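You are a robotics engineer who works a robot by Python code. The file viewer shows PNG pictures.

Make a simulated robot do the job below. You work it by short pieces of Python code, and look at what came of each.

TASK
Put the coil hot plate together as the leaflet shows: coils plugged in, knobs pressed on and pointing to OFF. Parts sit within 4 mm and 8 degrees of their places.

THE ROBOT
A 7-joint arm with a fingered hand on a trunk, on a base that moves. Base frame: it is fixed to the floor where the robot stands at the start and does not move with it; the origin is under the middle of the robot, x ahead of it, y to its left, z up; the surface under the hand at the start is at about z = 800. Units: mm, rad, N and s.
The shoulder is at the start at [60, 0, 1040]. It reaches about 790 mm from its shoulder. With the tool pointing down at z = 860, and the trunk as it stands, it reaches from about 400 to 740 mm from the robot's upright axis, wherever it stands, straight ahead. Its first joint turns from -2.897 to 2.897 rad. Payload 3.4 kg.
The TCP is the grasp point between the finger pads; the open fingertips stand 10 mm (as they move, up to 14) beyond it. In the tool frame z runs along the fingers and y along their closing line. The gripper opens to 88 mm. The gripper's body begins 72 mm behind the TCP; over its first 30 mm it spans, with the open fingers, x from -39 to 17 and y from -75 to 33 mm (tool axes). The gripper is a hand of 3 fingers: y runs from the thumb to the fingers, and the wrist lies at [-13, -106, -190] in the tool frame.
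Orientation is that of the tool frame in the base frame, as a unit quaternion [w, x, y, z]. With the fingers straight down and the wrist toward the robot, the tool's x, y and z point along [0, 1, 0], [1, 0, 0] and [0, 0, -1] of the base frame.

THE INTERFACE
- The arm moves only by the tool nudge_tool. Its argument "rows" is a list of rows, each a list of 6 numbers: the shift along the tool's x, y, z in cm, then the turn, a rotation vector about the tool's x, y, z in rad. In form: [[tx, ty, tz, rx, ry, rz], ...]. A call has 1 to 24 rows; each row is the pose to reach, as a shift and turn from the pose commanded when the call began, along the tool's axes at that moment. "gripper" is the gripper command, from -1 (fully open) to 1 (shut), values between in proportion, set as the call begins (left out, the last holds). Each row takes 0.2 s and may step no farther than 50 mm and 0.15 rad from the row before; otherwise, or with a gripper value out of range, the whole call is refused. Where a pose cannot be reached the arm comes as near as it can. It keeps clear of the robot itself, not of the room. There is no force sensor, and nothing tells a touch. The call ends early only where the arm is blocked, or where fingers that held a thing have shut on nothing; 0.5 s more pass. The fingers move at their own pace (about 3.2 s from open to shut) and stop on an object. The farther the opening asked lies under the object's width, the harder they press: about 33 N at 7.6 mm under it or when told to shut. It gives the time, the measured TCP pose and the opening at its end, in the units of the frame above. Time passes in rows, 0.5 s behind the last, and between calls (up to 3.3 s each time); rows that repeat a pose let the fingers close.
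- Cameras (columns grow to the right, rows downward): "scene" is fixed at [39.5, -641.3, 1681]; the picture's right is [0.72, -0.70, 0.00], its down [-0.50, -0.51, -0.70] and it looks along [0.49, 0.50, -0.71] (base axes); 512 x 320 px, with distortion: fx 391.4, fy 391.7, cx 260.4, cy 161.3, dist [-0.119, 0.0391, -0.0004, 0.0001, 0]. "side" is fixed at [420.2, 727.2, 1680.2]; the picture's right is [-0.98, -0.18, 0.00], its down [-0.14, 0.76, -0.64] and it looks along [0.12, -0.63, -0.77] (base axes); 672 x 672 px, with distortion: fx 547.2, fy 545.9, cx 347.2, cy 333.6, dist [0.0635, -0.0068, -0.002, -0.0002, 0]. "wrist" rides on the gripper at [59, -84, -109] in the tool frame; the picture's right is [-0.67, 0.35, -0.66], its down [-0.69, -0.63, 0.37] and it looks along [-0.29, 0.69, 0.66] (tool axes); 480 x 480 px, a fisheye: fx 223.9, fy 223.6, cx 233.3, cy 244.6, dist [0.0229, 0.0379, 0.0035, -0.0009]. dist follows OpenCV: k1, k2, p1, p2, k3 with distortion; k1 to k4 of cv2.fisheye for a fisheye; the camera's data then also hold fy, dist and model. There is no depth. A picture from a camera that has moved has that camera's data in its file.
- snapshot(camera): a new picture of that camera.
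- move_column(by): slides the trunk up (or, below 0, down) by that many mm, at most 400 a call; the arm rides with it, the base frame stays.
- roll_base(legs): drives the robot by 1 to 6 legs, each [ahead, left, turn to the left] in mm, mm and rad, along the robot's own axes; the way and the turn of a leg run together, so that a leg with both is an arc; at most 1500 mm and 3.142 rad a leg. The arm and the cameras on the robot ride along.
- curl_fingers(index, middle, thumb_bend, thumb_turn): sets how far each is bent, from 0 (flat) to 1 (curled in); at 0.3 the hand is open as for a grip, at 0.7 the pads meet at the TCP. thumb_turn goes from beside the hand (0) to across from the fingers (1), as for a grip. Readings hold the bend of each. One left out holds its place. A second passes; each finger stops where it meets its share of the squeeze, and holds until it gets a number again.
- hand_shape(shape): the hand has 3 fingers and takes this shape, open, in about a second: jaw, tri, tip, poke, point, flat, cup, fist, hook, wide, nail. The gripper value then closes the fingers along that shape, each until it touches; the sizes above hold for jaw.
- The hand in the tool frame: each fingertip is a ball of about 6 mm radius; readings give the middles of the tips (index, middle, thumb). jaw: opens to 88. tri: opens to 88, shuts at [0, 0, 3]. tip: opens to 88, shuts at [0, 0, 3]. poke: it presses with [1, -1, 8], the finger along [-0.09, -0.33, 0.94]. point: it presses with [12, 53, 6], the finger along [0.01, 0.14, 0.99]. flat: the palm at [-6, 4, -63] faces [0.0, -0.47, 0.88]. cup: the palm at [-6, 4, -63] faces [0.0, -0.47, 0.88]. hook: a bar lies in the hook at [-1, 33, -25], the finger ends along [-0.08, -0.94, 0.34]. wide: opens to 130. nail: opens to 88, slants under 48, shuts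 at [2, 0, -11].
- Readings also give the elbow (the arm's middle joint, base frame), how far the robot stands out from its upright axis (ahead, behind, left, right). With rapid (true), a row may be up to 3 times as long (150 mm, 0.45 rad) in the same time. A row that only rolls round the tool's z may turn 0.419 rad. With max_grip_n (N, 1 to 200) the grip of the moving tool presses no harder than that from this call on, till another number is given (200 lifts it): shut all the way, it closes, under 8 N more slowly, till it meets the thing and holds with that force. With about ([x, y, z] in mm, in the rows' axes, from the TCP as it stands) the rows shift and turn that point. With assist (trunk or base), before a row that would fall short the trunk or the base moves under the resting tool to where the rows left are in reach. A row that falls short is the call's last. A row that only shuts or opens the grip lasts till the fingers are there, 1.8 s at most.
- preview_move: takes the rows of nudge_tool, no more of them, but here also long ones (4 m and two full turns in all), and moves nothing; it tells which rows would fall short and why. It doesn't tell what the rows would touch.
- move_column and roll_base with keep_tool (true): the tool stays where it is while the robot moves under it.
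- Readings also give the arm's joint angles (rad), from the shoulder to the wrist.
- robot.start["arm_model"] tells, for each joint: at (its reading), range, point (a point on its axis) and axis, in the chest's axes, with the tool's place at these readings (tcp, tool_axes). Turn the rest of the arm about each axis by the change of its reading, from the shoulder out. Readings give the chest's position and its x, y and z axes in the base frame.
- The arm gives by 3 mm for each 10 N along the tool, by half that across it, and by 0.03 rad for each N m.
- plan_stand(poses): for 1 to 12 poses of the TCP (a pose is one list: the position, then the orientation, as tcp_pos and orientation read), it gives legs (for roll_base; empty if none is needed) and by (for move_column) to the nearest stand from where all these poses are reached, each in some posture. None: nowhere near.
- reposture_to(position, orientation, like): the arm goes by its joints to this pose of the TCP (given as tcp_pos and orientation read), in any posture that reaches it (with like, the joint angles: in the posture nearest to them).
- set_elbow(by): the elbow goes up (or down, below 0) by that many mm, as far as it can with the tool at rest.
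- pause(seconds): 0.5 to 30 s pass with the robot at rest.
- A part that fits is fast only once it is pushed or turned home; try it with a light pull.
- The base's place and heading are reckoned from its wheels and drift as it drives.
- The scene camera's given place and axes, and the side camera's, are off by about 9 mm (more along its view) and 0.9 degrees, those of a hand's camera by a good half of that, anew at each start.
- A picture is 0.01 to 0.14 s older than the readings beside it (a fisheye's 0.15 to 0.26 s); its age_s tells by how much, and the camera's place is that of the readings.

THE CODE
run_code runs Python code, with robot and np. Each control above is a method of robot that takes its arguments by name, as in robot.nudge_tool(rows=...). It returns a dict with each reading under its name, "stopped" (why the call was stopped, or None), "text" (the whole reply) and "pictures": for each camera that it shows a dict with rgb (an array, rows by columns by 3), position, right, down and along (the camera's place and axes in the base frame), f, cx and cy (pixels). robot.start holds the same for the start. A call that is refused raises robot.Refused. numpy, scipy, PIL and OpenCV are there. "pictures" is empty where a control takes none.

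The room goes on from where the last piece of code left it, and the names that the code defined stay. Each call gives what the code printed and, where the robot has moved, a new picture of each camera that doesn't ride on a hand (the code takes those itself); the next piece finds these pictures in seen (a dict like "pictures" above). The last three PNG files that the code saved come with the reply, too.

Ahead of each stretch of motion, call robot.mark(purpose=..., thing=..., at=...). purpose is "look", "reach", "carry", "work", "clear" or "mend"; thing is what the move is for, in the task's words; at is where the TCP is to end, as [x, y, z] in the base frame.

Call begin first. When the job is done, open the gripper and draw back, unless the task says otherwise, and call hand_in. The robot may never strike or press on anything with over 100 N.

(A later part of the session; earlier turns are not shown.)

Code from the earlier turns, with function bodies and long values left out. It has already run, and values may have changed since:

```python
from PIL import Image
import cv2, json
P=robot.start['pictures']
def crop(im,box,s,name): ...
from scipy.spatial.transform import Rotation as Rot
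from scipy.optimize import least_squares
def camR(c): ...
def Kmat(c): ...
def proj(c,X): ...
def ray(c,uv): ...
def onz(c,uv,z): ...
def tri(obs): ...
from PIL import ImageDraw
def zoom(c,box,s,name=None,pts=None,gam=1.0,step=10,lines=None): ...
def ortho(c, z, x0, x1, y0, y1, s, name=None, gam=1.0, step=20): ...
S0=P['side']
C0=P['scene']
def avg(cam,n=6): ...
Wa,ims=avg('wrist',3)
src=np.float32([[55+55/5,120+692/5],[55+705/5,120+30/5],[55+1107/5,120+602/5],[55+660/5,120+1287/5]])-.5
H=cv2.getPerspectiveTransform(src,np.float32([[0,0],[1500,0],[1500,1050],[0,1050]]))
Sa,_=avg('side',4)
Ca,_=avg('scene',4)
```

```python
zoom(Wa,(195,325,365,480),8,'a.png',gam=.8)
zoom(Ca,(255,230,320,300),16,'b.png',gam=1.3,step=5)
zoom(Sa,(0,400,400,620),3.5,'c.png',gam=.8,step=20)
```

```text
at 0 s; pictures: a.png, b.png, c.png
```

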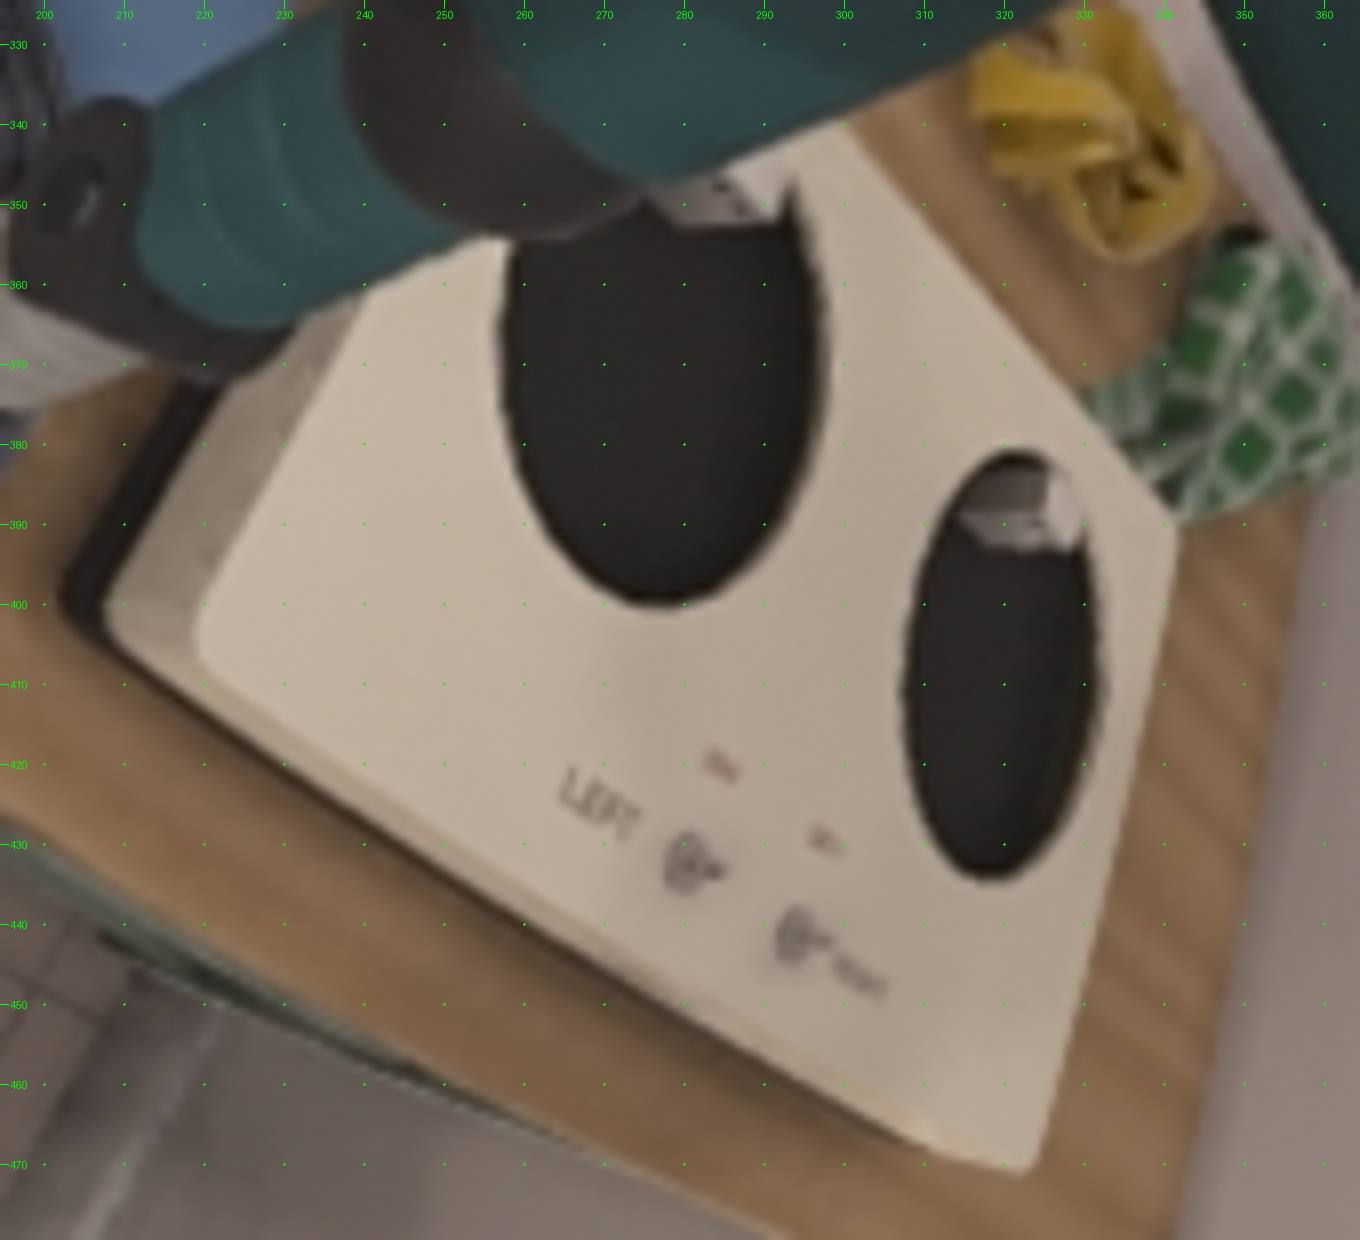

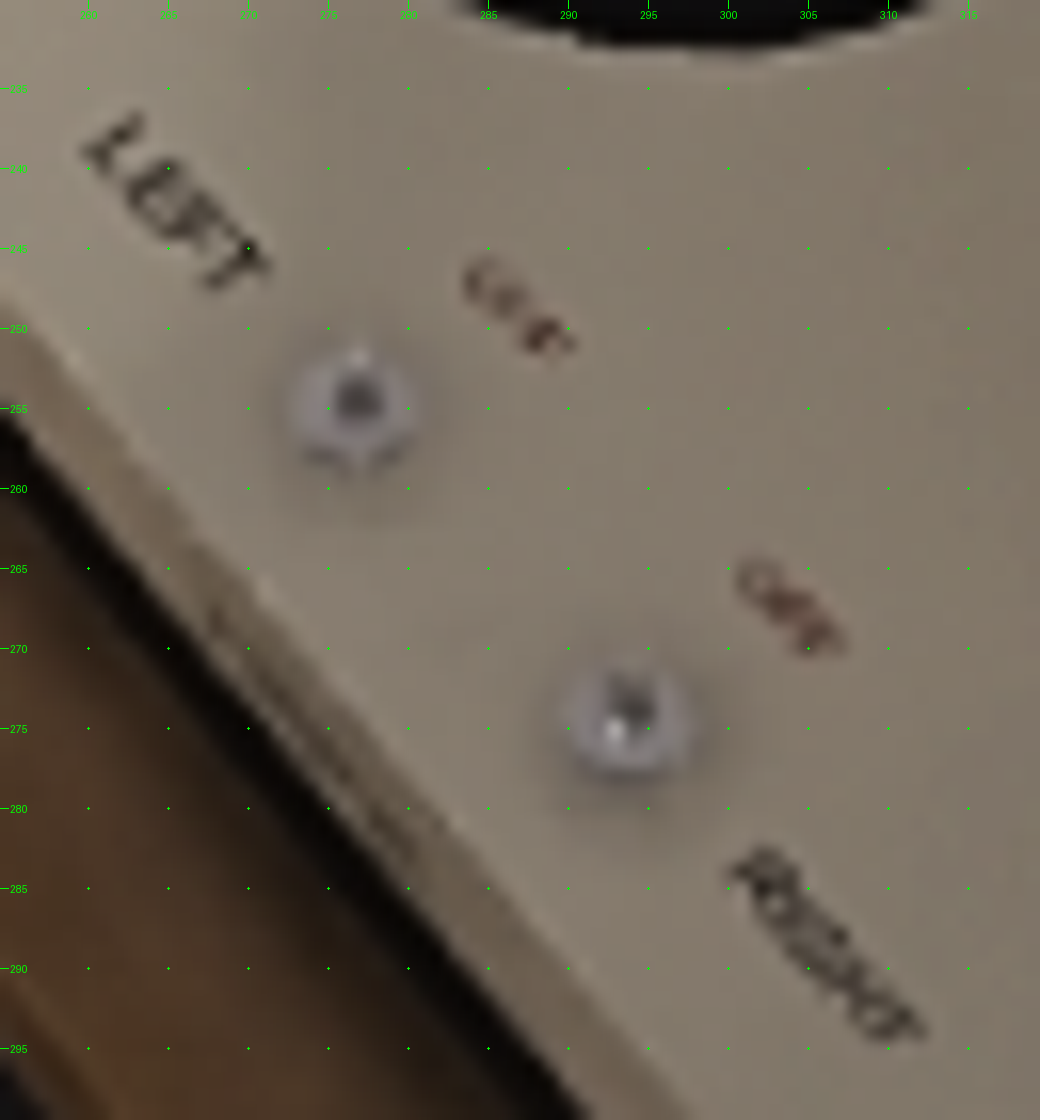

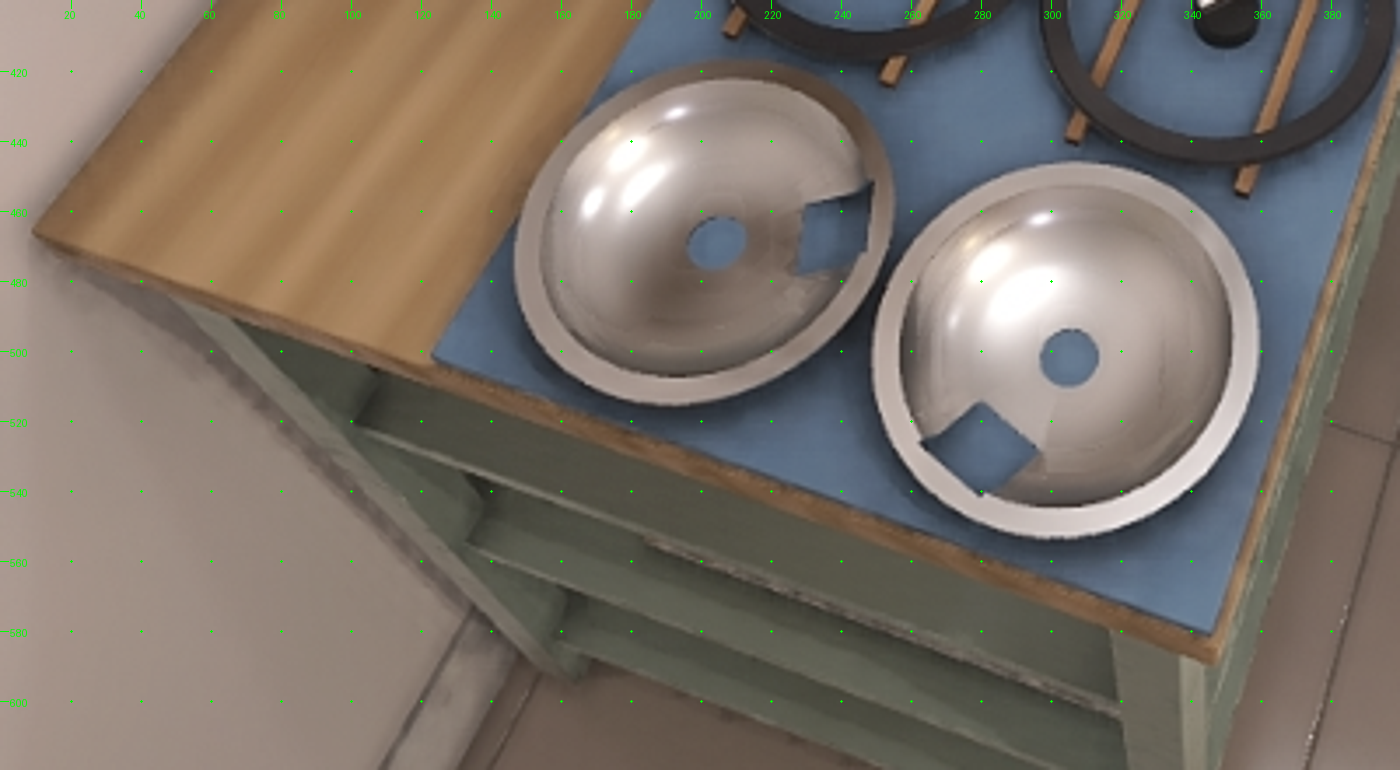

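```python
def qR(q): return Rot.from_quat([q[1],q[2],q[3],q[0]]).as_matrix()
def Rq(R): q=Rot.from_matrix(R).as_quat(); return [q[3],q[0],q[1],q[2]]
def corr(c,d):
    c=dict(c); R=camR(c)
    U,_,Vt=np.linalg.svd(R); R=U@Vt
    c['position']=c['position']+d[:3]@R
    R=Rot.from_rotvec(d[3:6]).as_matrix().T@R
    c['right'],c['down'],c['along']=R; return c
V={'S':('side',Sa),'C':('scene',Ca),'W0':('wrist',Wa)}
DC={'side':np.zeros(6),'scene':np.zeros(6),'wrist':np.zeros(6)}
OBS={
'medA':{'S':(378.2,320.2),'C':(216.0,179.7),'W0':(175.3,340.7)},
'medB':{'S':(291.0,297.6),'C':(268.9,153.2),'W0':(224.3,277)},
'spA0':{'S':(421.3,332.2),'C':(189.5,194.3),'W0':(144.6,379)},
'spA1':{'S':(345,344),'C':(215.9,159),'W0':(160.7,295)},
'spA2':{'S':(368.7,290.5),'C':(244.3,190.2)},
'spB0':{'S':(331.3,309.3),'C':(245.2,166.2),'W0':(202.3,304)},
'spB1':{'S':(256.7,320.5),'C':(265.8,135.7),'W0':(211.5,242.3)},
'spB2':{'S':(285.8,270.5),'C':(295.5,162.8),'W0':(250.8,288.3)},
'holeA':{'S':(305.1,501.7),'C':(161.0,117.2),'W0':(43.5,181.4)},
'holeB':{'S':(204.3,469),'C':(205.1,99.3),'W0':(114.9,153.5)},
'tabc':{'S':(8.7,466),'C':(260,65.3),'W0':(174.5,115.2)},
'mat1':{'S':(346,581),'C':(125.5,116)},
'mat2':{'S':(122.6,501.4),'C':(215.3,80.2),'W0':(126,121.8)},
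'mat3':{'S':(268.6,266.2),'C':(311.3,164.7),'W0':(255.5,282.5)},
'wA1':{'S':(280,514),'C':(164.7,109.8),'W0':(50,164.4)},
'wA2':{'S':(296.7,528.5),'C':(155,111.5),'W0':(31.8,166)},
'wA3':{'S':(262,526),'C':(163.2,99.6),'W0':(49.2,142.8)},
'kA':{'S':(345.7,399.2),'C':(184.0,141.6),'W0':(99.6,256)},
'kB':{'S':(251.2,362.6),'C':(237.8,121.7),'W0':(174.9,213.7)},
'sL1':{'S':(340.2,220.3),'C':(308,194.0),'W0':(285,345.2)},
'sL2':{'S':(344.6,212.6),'C':(315.2,201),'W0':(291.5,352.3)},
'sL3':{'S':(336.7,211),'C':(321,197)},
'sL4':{'S':(332.3,219),'C':(313.7,190.2)},
'sR1':{'S':(371,163.4),'C':(371.6,254.6),'W0':(325.2,388.5)},
'sR2':{'S':(374.5,157.2),'C':(380.7,263.2),'W0':(329,393.2)},
'sR3':{'S':(367.3,156),'C':(386.5,258.5)},
'offL':{'C':(286.7,248.8),'W0':(284.5,420.2)},
'offR':{'C':(303.7,267.5),'W0':(297.5,429.3)},
'lf1':{'S':(65.5,257.9),'C':(293.5,34),'W0':(274,118.5)},
'lf2':{'S':(186.5,376.9),'C':(257.3,109.7),'W0':(186,186.5)},
'lf3':{'S':(275.9,239.9),'C':(336.3,178.3)},
}
R0=qR(robot.start['orientation']); p0=np.array(robot.start['tcp_pos'])
tips=p0+np.array(robot.start['fingertips'])@R0.T
for k in V: print(k,proj(V[k][1],tips).round(1).tolist())
KNOWN=[('S',tips[0],(370.3,251.7),1.),('S',tips[2],(434.8,257.7),1.),('C',tips[1],(189.5,86.2),1.),('C',tips[2],(154.8,101.5),1.)]
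PTS={}
def cam(k): return corr(V[k][1],DC[V[k][0]])
def BA(verbose=True):
    names=[n for n in OBS if len(OBS[n])>1]
    X0=np.array([tri([(cam(k),uv) for k,uv in OBS[n].items()])[0] for n in names])
    byv={k:([i for i,n in enumerate(names) if k in OBS[n]],np.array([OBS[n][k] for n in names if k in OBS[n]])) for k in V}
    flat=[names.index(n) for n in ['mat1','mat2','mat3']]
    def f(x):
        d=dict(zip(DC,x[:18].reshape(3,6))); X=x[18:].reshape(-1,3); r=[]
        cs={k:corr(V[k][1],d[V[k][0]]) for k in V}
        for k,(ii,uv) in byv.items():
            if ii: r.append(((proj(cs[k],X[ii])-uv)/.4).ravel())
        for k,p,uv,s in KNOWN: r.append((proj(cs[k],p)-uv)/s)
        for k in d:
            s=.55 if k=='wrist' else 1
            r.append(d[k]/(s*np.array([5,5,8,.009,.009,.009])))
        r.append((X[flat,2]-X[flat,2].mean())/.5)
        for a,b in [('medA','medB'),('holeA','holeB'),('sL1','sR1'),('sL2','sR2'),('kA','kB')]: r.append([(X[names.index(a),2]-X[names.index(b),2])/.3])
        return np.concatenate(r)
    s=least_squares(f,np.r_[np.concatenate(list(DC.values())),X0.ravel()],loss='soft_l1',f_scale=2,x_scale='jac')
    for k,d in zip(DC,s.x[:18].reshape(3,6)): DC[k]=d; print(k,d.round(4))
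    for n,X in zip(names,s.x[18:].reshape(-1,3)):
        PTS[n]=X
        if verbose: print(n,X.round(1),{k:(proj(cam(k),X)-uv).round(1).tolist() for k,uv in OBS[n].items()})
    for k,p,uv,s in KNOWN: print(k,(proj(cam(k),p)-uv).round(1))
np.set_printoptions(suppress=True,linewidth=160)
BA()
```

```text
S [[368.3, 256.6], [368.8, 250.7], [433.4, 262.0]]
C [[187.0, 80.3], [191.1, 83.0], [156.2, 96.8]]
W0 [[247.2, 234.6], [258.1, 247.1], [198.5, 349.2]]
side [-2.6604  2.9961 -0.3616 -0.0051  0.0011 -0.0007]
scene [ 2.1502 -5.8059 -2.0354  0.0036  0.0023 -0.0023]
wrist [ 3.3103 -2.4097  7.5205  0.001  -0.0033  0.0037]
medA [490.5   3.  831.4] {'S': [0.3, -0.0], 'C': [0.1, 0.1], 'W0': [0.0, -0.3]}
medB [681.3 -25.6 831.4] {'S': [-0.0, -0.1], 'C': [-0.1, 0.2], 'W0': [0.1, -0.1]}
spA0 [401.5  15.7 827.6] {'S': [0.1, -0.0], 'C': [0.0, 0.0], 'W0': [-0.0, -0.0]}
spA1 [546.7  73.  827.5] {'S': [0.1, -0.1], 'C': [-0.1, 0.3], 'W0': [0.1, -0.3]}
spA2 [524.5 -81.1 826.5] {'S': [-0.3, -0.2], 'C': [-0.4, 0.2]}
spB0 [591.8 -12.2 826.7] {'S': [0.1, 0.2], 'C': [-0.3, 0.2], 'W0': [0.4, -0.2]}
spB1 [736.5  44.9 826.1] {'S': [-0.2, -0.0], 'C': [-0.4, 0.2], 'W0': [0.1, 0.1]}
spB2 [ 714.8 -109.   826.5] {'S': [-0.2, -0.5], 'C': [-0.0, -0.0], 'W0': [-0.7, 0.1]}
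holeA [553.4 392.9 807.1] {'S': [0.0, 0.1], 'C': [0.2, 0.1], 'W0': [-0.0, -0.0]}
holeB [735.  367.2 807. ] {'S': [0.1, -0.1], 'C': [0.0, -0.0], 'W0': [-0.0, -0.2]}
tabc [1067.   412.6  793.5] {'S': [-0.1, -0.1], 'C': [-0.2, 0.1], 'W0': [-0.1, 0.1]}
mat1 [465.7 498.5 803.9] {'S': [0.0, -0.1], 'C': [-0.1, -0.3]}
mat2 [846.3 442.8 804.1] {'S': [-0.1, -0.0], 'C': [0.0, 0.3], 'W0': [-0.1, 0.1]}
mat3 [ 763.6 -135.   804. ] {'S': [-0.0, 0.3], 'C': [0.1, -0.3], 'W0': [0.1, 0.4]}
wA1 [588.4 419.8 807.2] {'S': [0.0, -0.0], 'C': [0.4, 0.0], 'W0': [-0.2, -0.1]}
wA2 [556.6 437.3 806.6] {'S': [0.0, -0.0], 'C': [0.2, 0.1], 'W0': [-0.1, -0.1]}
wA3 [606.5 451.2 830.6] {'S': [-0.1, -0.0], 'C': [0.1, -0.6], 'W0': [-0.2, 0.3]}
kA [520.8 203.4 833.8] {'S': [0.2, 0.0], 'C': [-0.0, -0.1], 'W0': [0.1, -0.1]}
kB [713.1 156.  833.8] {'S': [0.0, 0.3], 'C': [-0.0, 0.1], 'W0': [0.3, 0.0]}
sL1 [ 616.3 -241.4  872.7] {'S': [0.2, 0.5], 'C': [0.3, -0.3], 'W0': [0.3, 0.1]}
sL2 [ 611.5 -271.3  872.8] {'S': [0.3, 0.2], 'C': [0.4, -0.2], 'W0': [-0.1, -0.0]}
sL3 [ 631.3 -273.4  873.5] {'S': [-0.1, -0.1], 'C': [-0.1, 0.1]}
sL4 [ 635.8 -243.8  873.2] {'S': [-0.1, -0.1], 'C': [-0.1, 0.1]}
sR1 [ 582.2 -474.7  872.7] {'S': [0.1, 0.1], 'C': [0.3, -0.3], 'W0': [-0.2, 0.2]}
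sR2 [ 577.4 -503.9  872.7] {'S': [0.2, -0.1], 'C': [0.1, -0.1], 'W0': [-0.1, -0.1]}
sR3 [ 597.5 -506.5  872.3] {'S': [-0.2, -0.1], 'C': [-0.1, 0.1]}
offL [ 449.2 -317.9  868.6] {'C': [-0.1, 0.1], 'W0': [0.0, -0.1]}
offR [ 440.7 -380.9  868.6] {'C': [0.0, -0.0], 'W0': [-0.0, 0.0]}
lf1 [ 985.5  164.2 1062.2] {'S': [0.1, 0.4], 'C': [0.1, -0.5], 'W0': [0.5, 0.2]}
lf2 [837.2 188.4 801.7] {'S': [-0.1, -0.3], 'C': [0.1, -0.0], 'W0': [-0.5, 0.1]}
lf3 [ 771.8 -227.2  803.6] {'S': [-0.2, -0.2], 'C': [-0.3, 0.3]}
S [-0.8  0.2]
S [-0.2 -0.5]
C [0.2 0.5]
C [-0. -1.]
at 0 s; pictures: none, as the robot has not moved
```

```python
del OBS['tabc']
BA(False)
def hcat(Is,name):
    W=sum(i.width for i in Is); H=max(i.height for i in Is); I=Image.new('RGB',(W,H)); x=0
    for i in Is: I.paste(i,(x,0)); x+=i.width
    I.save(name)
def vcat(Is,name):
    W=max(i.width for i in Is); H=sum(i.height for i in Is); I=Image.new('RGB',(W,H)); x=0
    for i in Is: I.paste(i,(0,x)); x+=i.height
    I.save(name)
ortho(cam('S'),830,380,860,-140,520,2.2,'a.png',gam=.7)
ortho(cam('C'),868.6,360,700,-620,-100,2.8,'b.png',gam=.7)
for z in (200,250,300): print(z,onz(cam('S'),[(445,545),(452,445),(470,420),(462,562),(620,590)],z).round(0).tolist())
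print(onz(cam('S'),[(535,305),(538,420)],830))
zoom(Sa,(400,260,672,620),4,'c.png',gam=.6,step=20)
```

```text
side [-3.0176  3.0939 -0.1902 -0.005   0.0015 -0.0013]
scene [ 1.9377 -5.7086 -2.2473  0.0037  0.0024 -0.0025]
wrist [ 3.2445 -2.1691  7.4145  0.0014 -0.0033  0.0036]
S [-0.8  0.2]
S [-0.1 -0.4]
C [0.2 0.5]
C [ 0.1 -1.1]
200 [[255.0, 203.0, 200.0], [254.0, -92.0, 200.0], [205.0, -188.0, 200.0], [210.0, 238.0, 200.0], [-175.0, 228.0, 200.0]]
250 [[261.0, 221.0, 250.0], [260.0, -65.0, 250.0], [212.0, -157.0, 250.0], [217.0, 255.0, 250.0], [-155.0, 245.0, 250.0]]
300 [[267.0, 239.0, 300.0], [265.0, -37.0, 300.0], [219.0, -126.0, 300.0], [224.0, 271.0, 300.0], [-135.0, 262.0, 300.0]]
[[177.37610846 -98.46066838 830.        ]
 [180.74904586 180.72511501 830.        ]]
at 0 s; pictures: a.png, b.png, c.png
```

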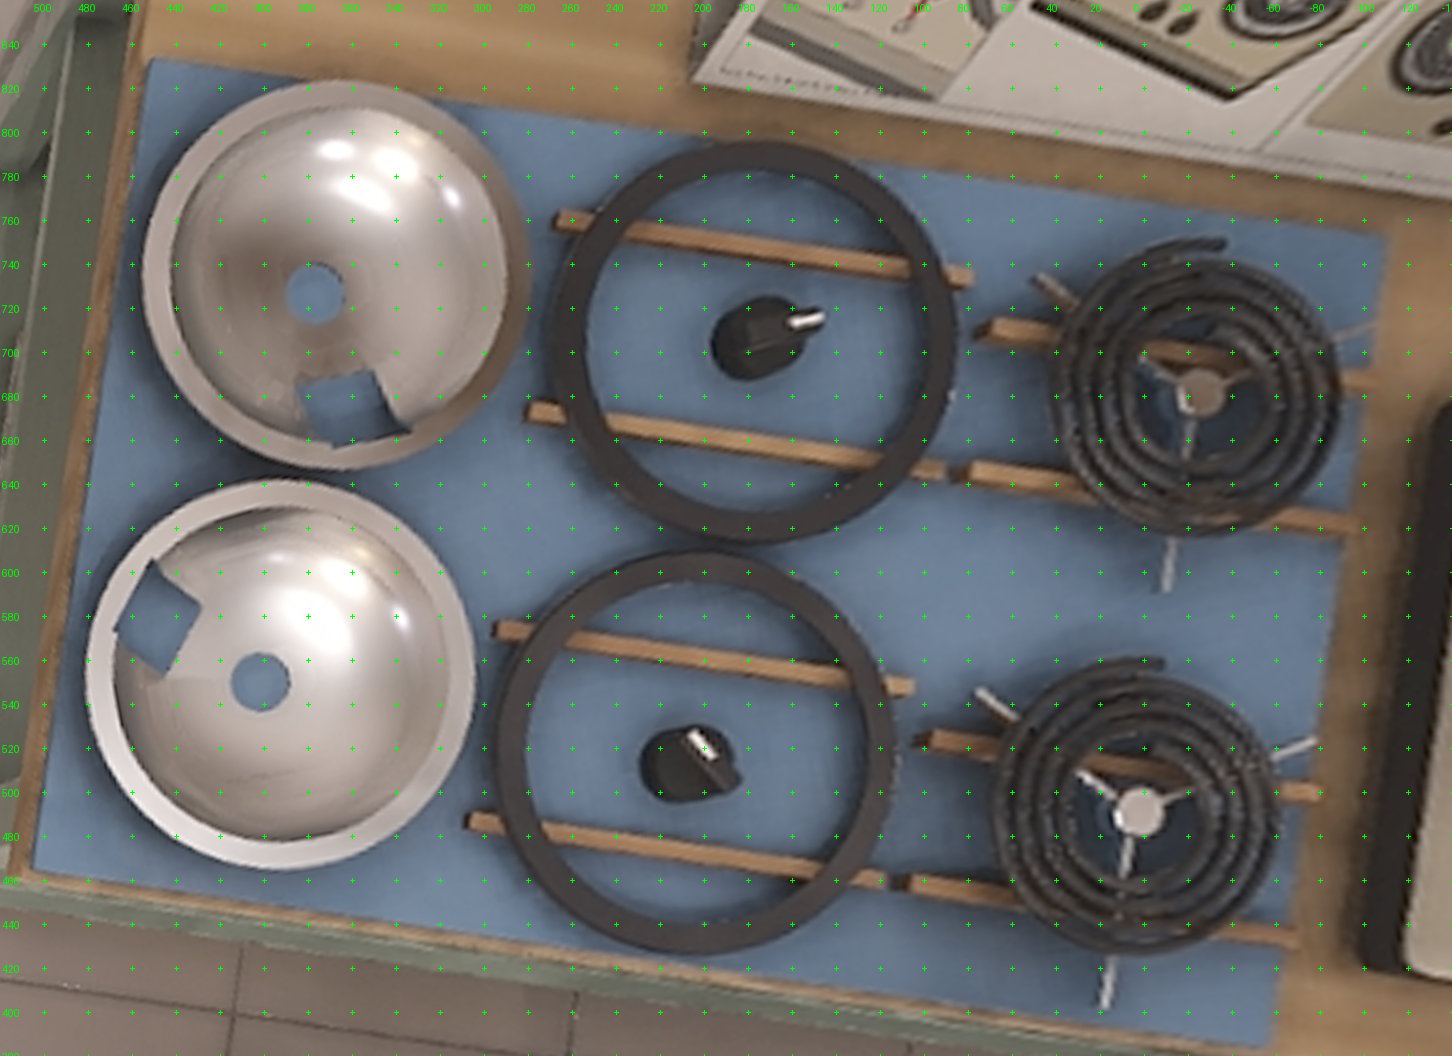

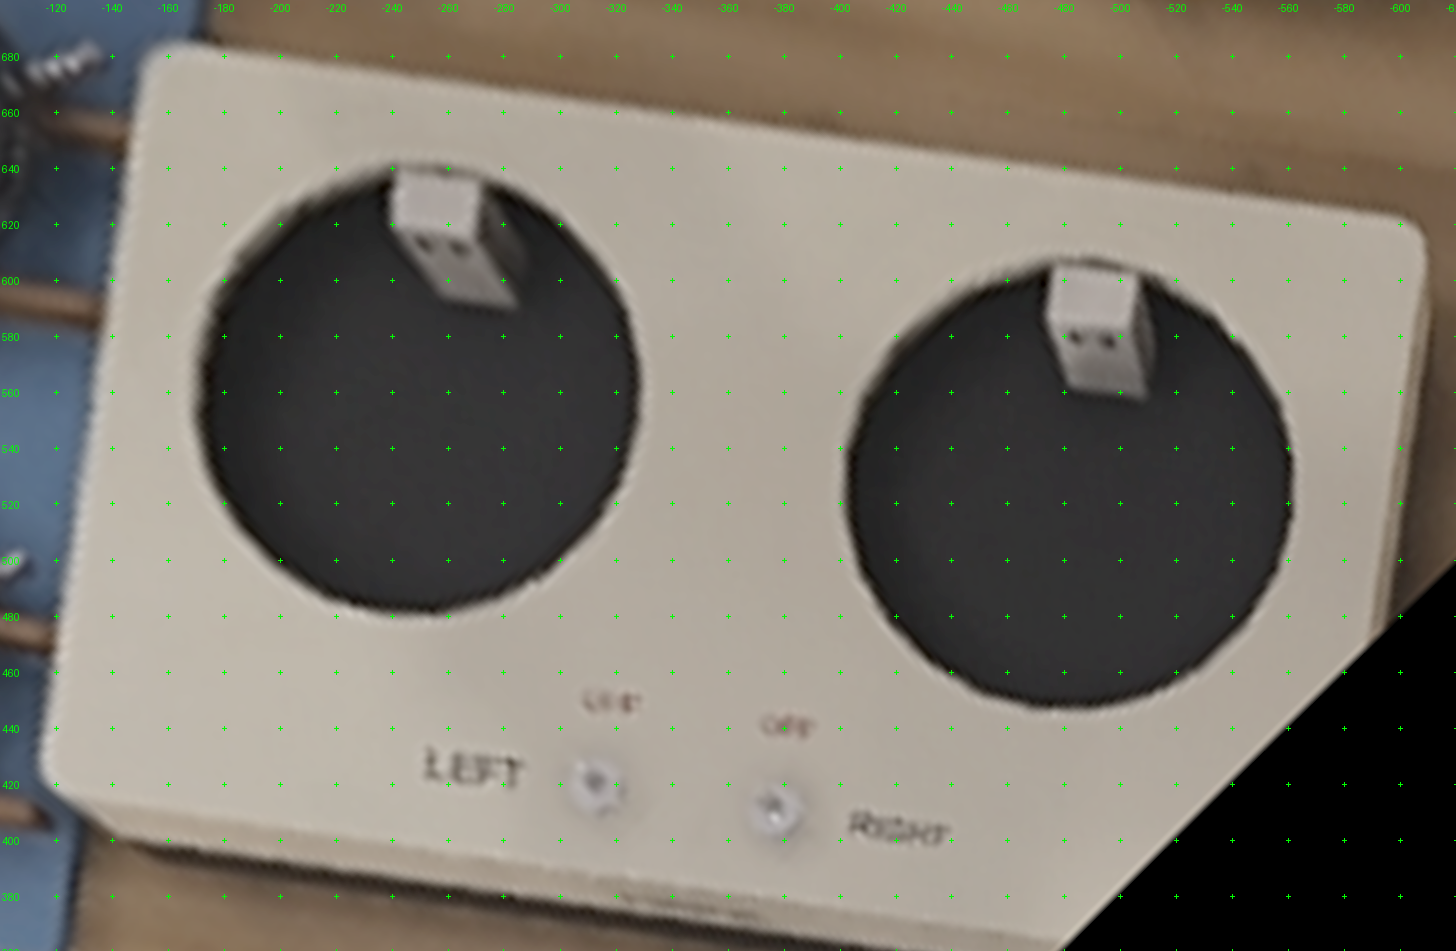

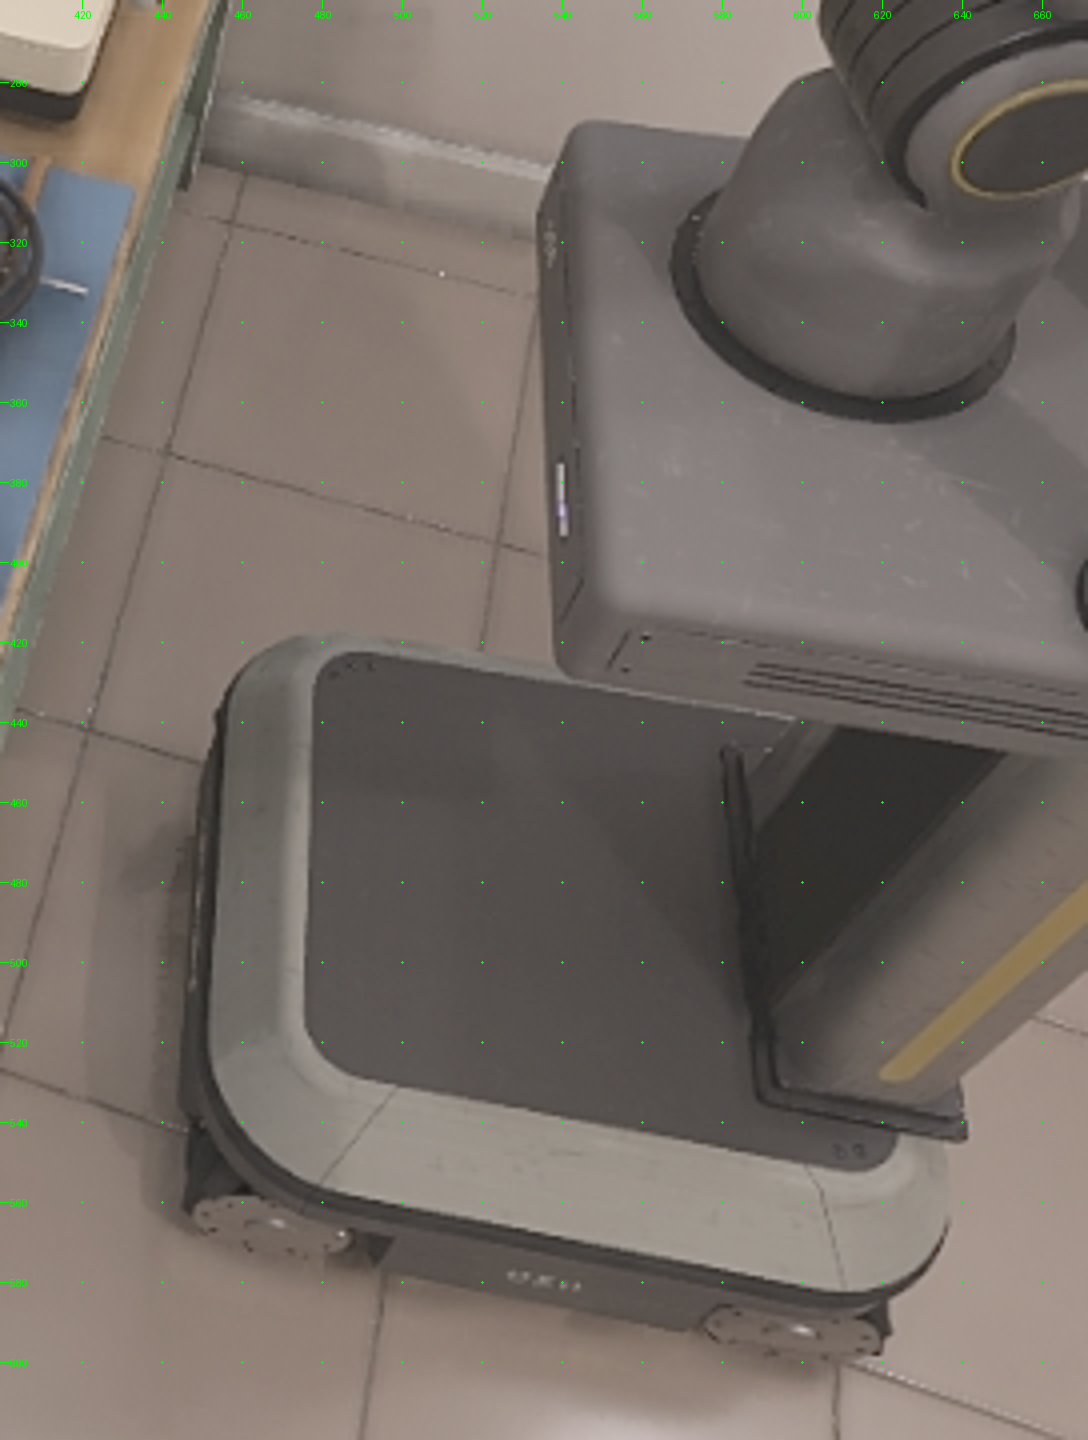

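```python
from scipy.ndimage import map_coordinates, gaussian_filter1d
def circ(p,a,R=None):
    X=np.stack([p[3]*np.cos(a),p[3]*np.sin(a),0*a],-1)
    if R is not None: X=X@R.T
    return X+np.array(p[:3])
def edges(c,Xs,Xo,w=2.5,pol=0,thr=4,feat=None):
    # Xs curve points, Xo points displaced outward; pol +1: brighter outward
    u=proj(c,Xs); t=np.gradient(u,axis=0); t/=np.linalg.norm(t,axis=1)[:,None]
    n=np.c_[t[:,1],-t[:,0]]; n*=np.sign(((proj(c,Xo)-u)*n).sum(1))[:,None]
    s=np.arange(-w-1,w+1.01,.1); G=u[:,None]+n[:,None]*s[None,:,None]
    im=c['rgb'].astype(float)
    if feat is not None: im=feat(im)[...,None]
    v=np.stack([map_coordinates(im[...,k],[G[...,1],G[...,0]],order=3,mode='nearest') for k in range(im.shape[2])],-1)
    g=gaussian_filter1d(v,4,axis=1,order=1)*10
    g=np.linalg.norm(g,axis=2)/np.sqrt(im.shape[2]) if pol==0 else g.mean(2)*pol
    g=g[:,10:-10]; i=g.argmax(1); H,W=im.shape[:2]
    ok=(g.max(1)>thr)&(i>0)&(i<g.shape[1]-1)&(u[:,0]>3)&(u[:,0]<W-4)&(u[:,1]>3)&(u[:,1]<H-4)
    return u+n*s[10:-10][i][:,None],n,ok
def fitc(cs,p,pol=0,fix=(),w=2.5,rng=None,feat=None,thr=4,tilt=False,ret=False):
    p=np.array(list(p)+[0,0],float)[:6]; a=np.radians(np.arange(0,360,3.))
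    free=[i for i in range(6 if tilt else 4) if i not in fix]
    RR=lambda q:Rot.from_rotvec([q[4],q[5],0]).as_matrix()
    for it in range(3):
        E=[]
        for j,c in enumerate(cs):
            e,n,ok=edges(c,circ(p,a,RR(p)),circ(p+[0,0,0,1,0,0],a,RR(p)),w if it==0 else min(w,1.5+(it==1)),pol,thr,feat)
            if rng and rng[j] is not None: ok&=((np.degrees(a)-rng[j][0])%360<=(rng[j][1]-rng[j][0]))
            E.append((c,a[ok],e[ok],n[ok]))
        def f(x):
            q=p.copy(); q[free]=x
            return np.concatenate([((proj(c,circ(q,aa,RR(q)))-e)*n).sum(1) for c,aa,e,n in E])
        s=least_squares(f,p[free],loss='cauchy',f_scale=.3,x_scale='jac'); p[free]=s.x
    print(p.round(3 if tilt else 2)[:6 if tilt else 4],'med',np.median(abs(s.fun)).round(2),[len(e[1]) for e in E])
    return (p,E) if ret else p
cs=[cam(k) for k in ['S','C','W0']]
blue=lambda im:(im[...,2]-im[...,0])
G={}
G['bA']=fitc(cs,[554,392.5,831,89],pol=1,feat=blue)
G['bB']=fitc(cs,[735,367,831,89],pol=1,feat=blue)
fitc(cs,[554,392.5,831,89],pol=-1)
fitc(cs,[735,367,831,89],pol=-1)
fitc(cs,[554,392.5,831,76.5],w=1.5)
fitc(cs,[735,367,831,76.5],w=1.5)
fitc(cs,[553.4,393,807,14],pol=-1)
fitc(cs,[735,367,807,14],pol=-1)
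print('rings')
G['rA']=fitc(cs,[520,200,820,93],pol=1,w=4)
G['rB']=fitc(cs,[709,171,820,93],pol=1,w=4)
fitc(cs,[520,200,820,78],pol=-1,w=4)
fitc(cs,[709,171,820,78],pol=-1,w=4)
print('wells')
G['wL']=fitc(cs,[561,-250,868.6,80],pol=1,rng=[(20,170),(140,300),(40,200)])
G['wR']=fitc(cs,[527,-482,868.6,80],pol=1,rng=[(20,170),(120,280),(30,190)])
a=np.radians(np.arange(0,361,3.))
zoom(cam('S'),(130,125,470,565),3.3,'a.png',pts=[proj(cam('S'),circ(G[k],a)) for k in G],step=50)
```

```text
[553.36 392.67 830.39  88.4 ] med 0.2 [120, 84, 74]
[734.95 366.7  830.24  88.24] med 0.2 [108, 63, 67]
[553.21 392.61 830.45  88.31] med 0.1 [120, 112, 97]
[734.8  366.75 830.5   88.28] med 0.1 [95, 104, 98]
[553.18 392.59 830.71  76.43] med 0.1 [117, 81, 100]
[734.68 366.73 830.72  76.49] med 0.1 [115, 82, 112]
[553.54 391.81 805.37  11.32] med 0.11 [88, 40, 30]
[736.54 365.08 800.25  13.61] med 0.12 [106, 60, 14]
rings
[519.01 194.94 814.47  94.38] med 0.17 [105, 91, 108]
[709.21 167.3  814.57  94.29] med 0.17 [100, 94, 106]
[518.91 195.04 815.79  78.21] med 0.29 [93, 95, 65]
[709.45 167.15 815.61  78.14] med 0.2 [91, 98, 101]
wells
[ 560.69 -248.16  867.98   80.44] med 0.1 [48, 54, 35]
[ 527.16 -481.37  867.85   80.63] med 0.1 [50, 53, 53]
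at 0 s; pictures: a.png
```

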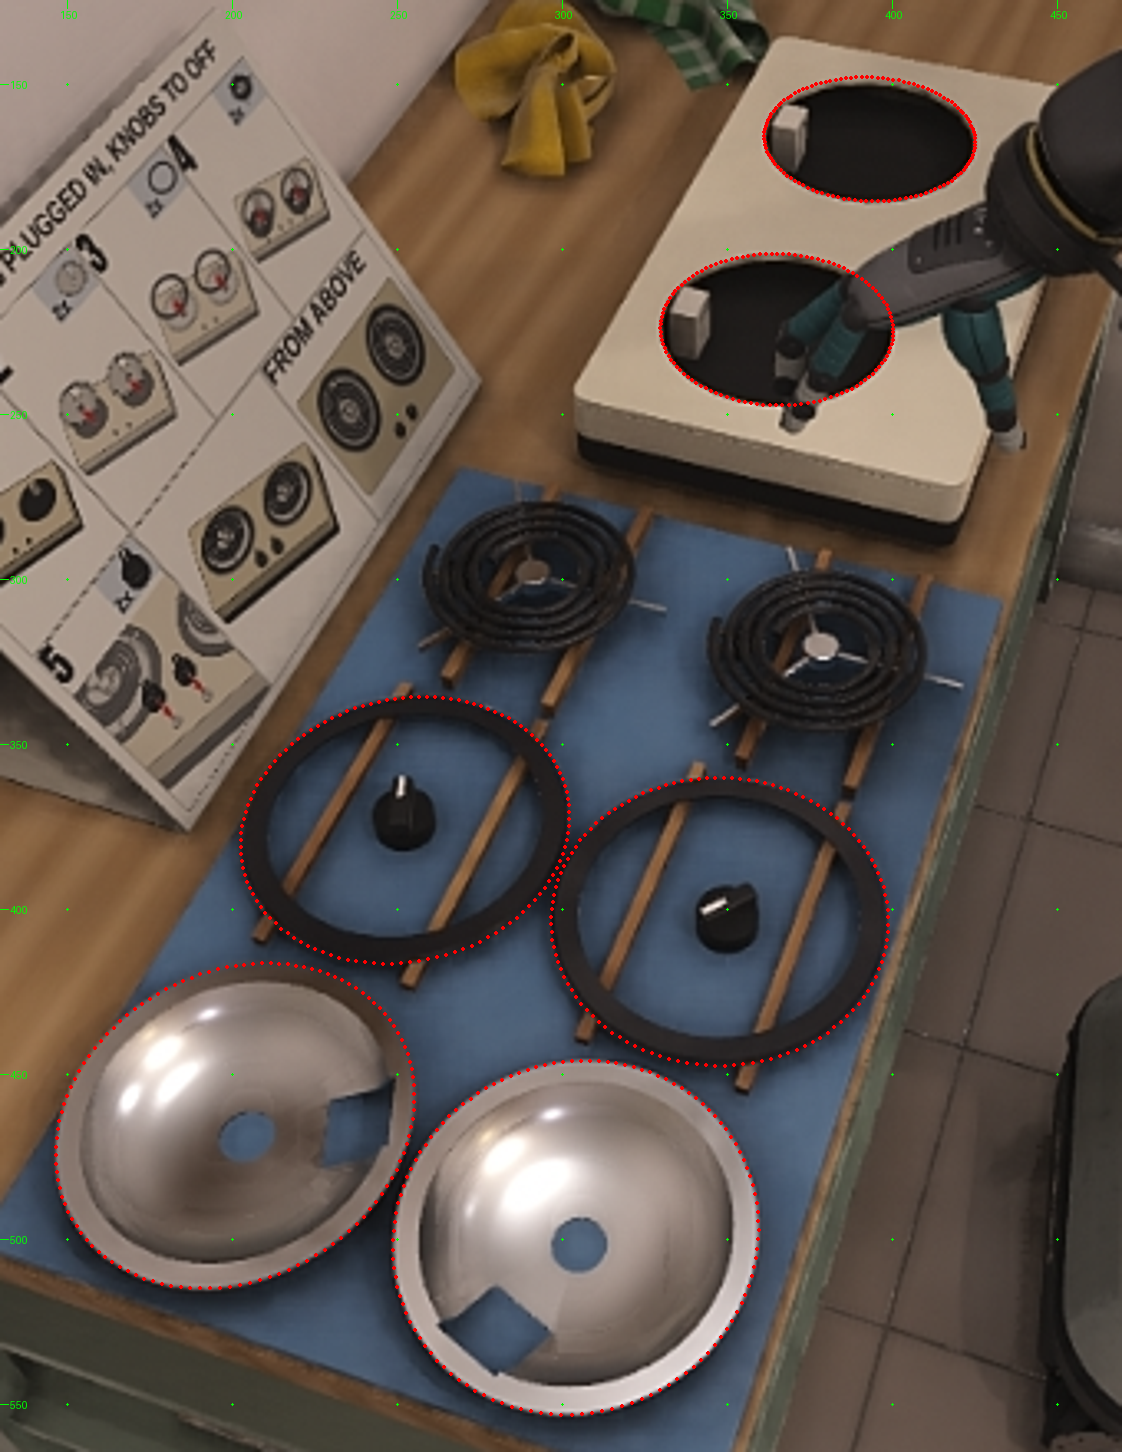

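```python
G['bA']=np.array([553.2,392.6,830.8,88.2]); G['bB']=np.array([734.75,366.7,830.8,88.2])
hcat([zoom(Sa,(215,440,260,485),15,step=5,gam=.8),zoom(Sa,(255,505,305,550),15,step=5,gam=.8)],'a.png')
hcat([zoom(Wa,(20,135,65,175),15,step=5,gam=.8),zoom(Wa,(85,145,125,180),15,step=5,gam=.8)],'b.png')
zoom(Wa,(170,195,350,385),7,'c.png',gam=.7)
AM=robot.start['arm_model']
ax=np.array(AM['axis']); ax/=np.linalg.norm(ax,axis=1)[:,None]; pt=np.array(AM['point']); qat=np.array(AM['at']); rng_=np.array(AM['range'])
TA=np.array(AM['tool_axes']).T
def fk(q,full=False):
    R=np.eye(3); t=np.zeros(3); A=[];B=[]
    for i in range(7):
        A.append(R@ax[i]); B.append(R@pt[i]+t)
        Ri=cv2.Rodrigues(ax[i]*(q[i]-qat[i]))[0]
        t=R@(pt[i]-Ri@pt[i])+t; R=R@Ri
    p=R@np.array(AM['tcp'])+t
    return (p,R@TA,np.array(A),np.array(B)) if full else (p,R@TA)
def ik(p,R,q0,chest=(0,0,1040),hd=0,n=60,qn=None):
    Rb=Rot.from_euler('z',hd).as_matrix(); p=Rb.T@(np.array(p)-chest); R=Rb.T@R; q=np.array(q0,float)
    for it in range(n):
        pp,RR,A,B=fk(q,True); e=np.r_[(p-pp)/300,cv2.Rodrigues(R@RR.T)[0].ravel()]
        if np.linalg.norm(e)<1e-4: break
        J=np.r_[np.cross(A,pp-B).T/300,A.T]
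        for k in range(3):
            dq=J.T@np.linalg.solve(J@J.T+1e-3*np.eye(6),e)
            bad=((q<=rng_[:,0]+.051)&(dq<0))|((q>=rng_[:,1]-.051)&(dq>0))
            if not bad.any(): break
            J[:,bad]=0
        q=np.clip(q+dq*min(1,.3/max(abs(dq).max(),1e-9)),rng_[:,0]+.05,rng_[:,1]-.05)
    return q,np.linalg.norm(e[:3])*300,np.linalg.norm(e[3:])
def TR(psi,tilt=0,roll=0):
    # psi: heading of tool y (deg); tilt>0: fingers lean toward +y(tool heading)
    B=np.array([[0,1,0],[1,0,0],[0,0,-1.]]).T
    return Rot.from_euler('z',psi,degrees=True).as_matrix()@B@Rot.from_euler('x',-tilt,degrees=True).as_matrix()@Rot.from_euler('y',roll,degrees=True).as_matrix()
print(TR(0,20).round(2))
print(fk(qat,True)[3])
for x in (700,720,740,750,760): print(x,ik([x,0,860],TR(0),qat))
```

```text
[[ 0.    0.94  0.34]
 [ 1.    0.    0.  ]
 [ 0.    0.34 -0.94]]
[[  60.5   -0.6 -153.2]
 [  60.6   -0.7    0.3]
 [  47.3   -3.9   77.2]
 [  48.5   -1.5  262.7]
 [ 146.7   28.4  285.2]
 [ 347.6   89.   260.9]
 [ 389.7   89.   205. ]]
700 (array([ 0.03928928,  1.0035955 ,  0.03209468,  1.00725207, -0.01905026,  0.48480478, -0.01741885]), np.float64(0.00044206677087091465), np.float64(0.0))
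720 (array([ 0.03590241,  1.12307848,  0.03400453,  0.79053885, -0.02229964,  0.58200993, -0.01712314]), np.float64(0.008263273720148977), np.float64(1.729732799097514e-05))
740 (array([ 0.0285761 ,  1.34480014,  0.03674274,  0.38452073, -0.02433352,  0.76617196, -0.0206738 ]), np.float64(0.020289843705213258), np.float64(4.339471943553727e-05))
750 (array([ 0.03109467,  1.31760388,  0.04335958,  0.4372693 , -0.03327059,  0.73466118, -0.01693755]), np.float64(8.605067625540935), np.float64(0.00368596576374603))
760 (array([ 0.03077271,  1.32633601,  0.04338431,  0.42298112, -0.03393191,  0.73647978, -0.01639836]), np.float64(17.885991644422734), np.float64(0.008631527195137571))
at 0 s; pictures: a.png, b.png, c.png
```

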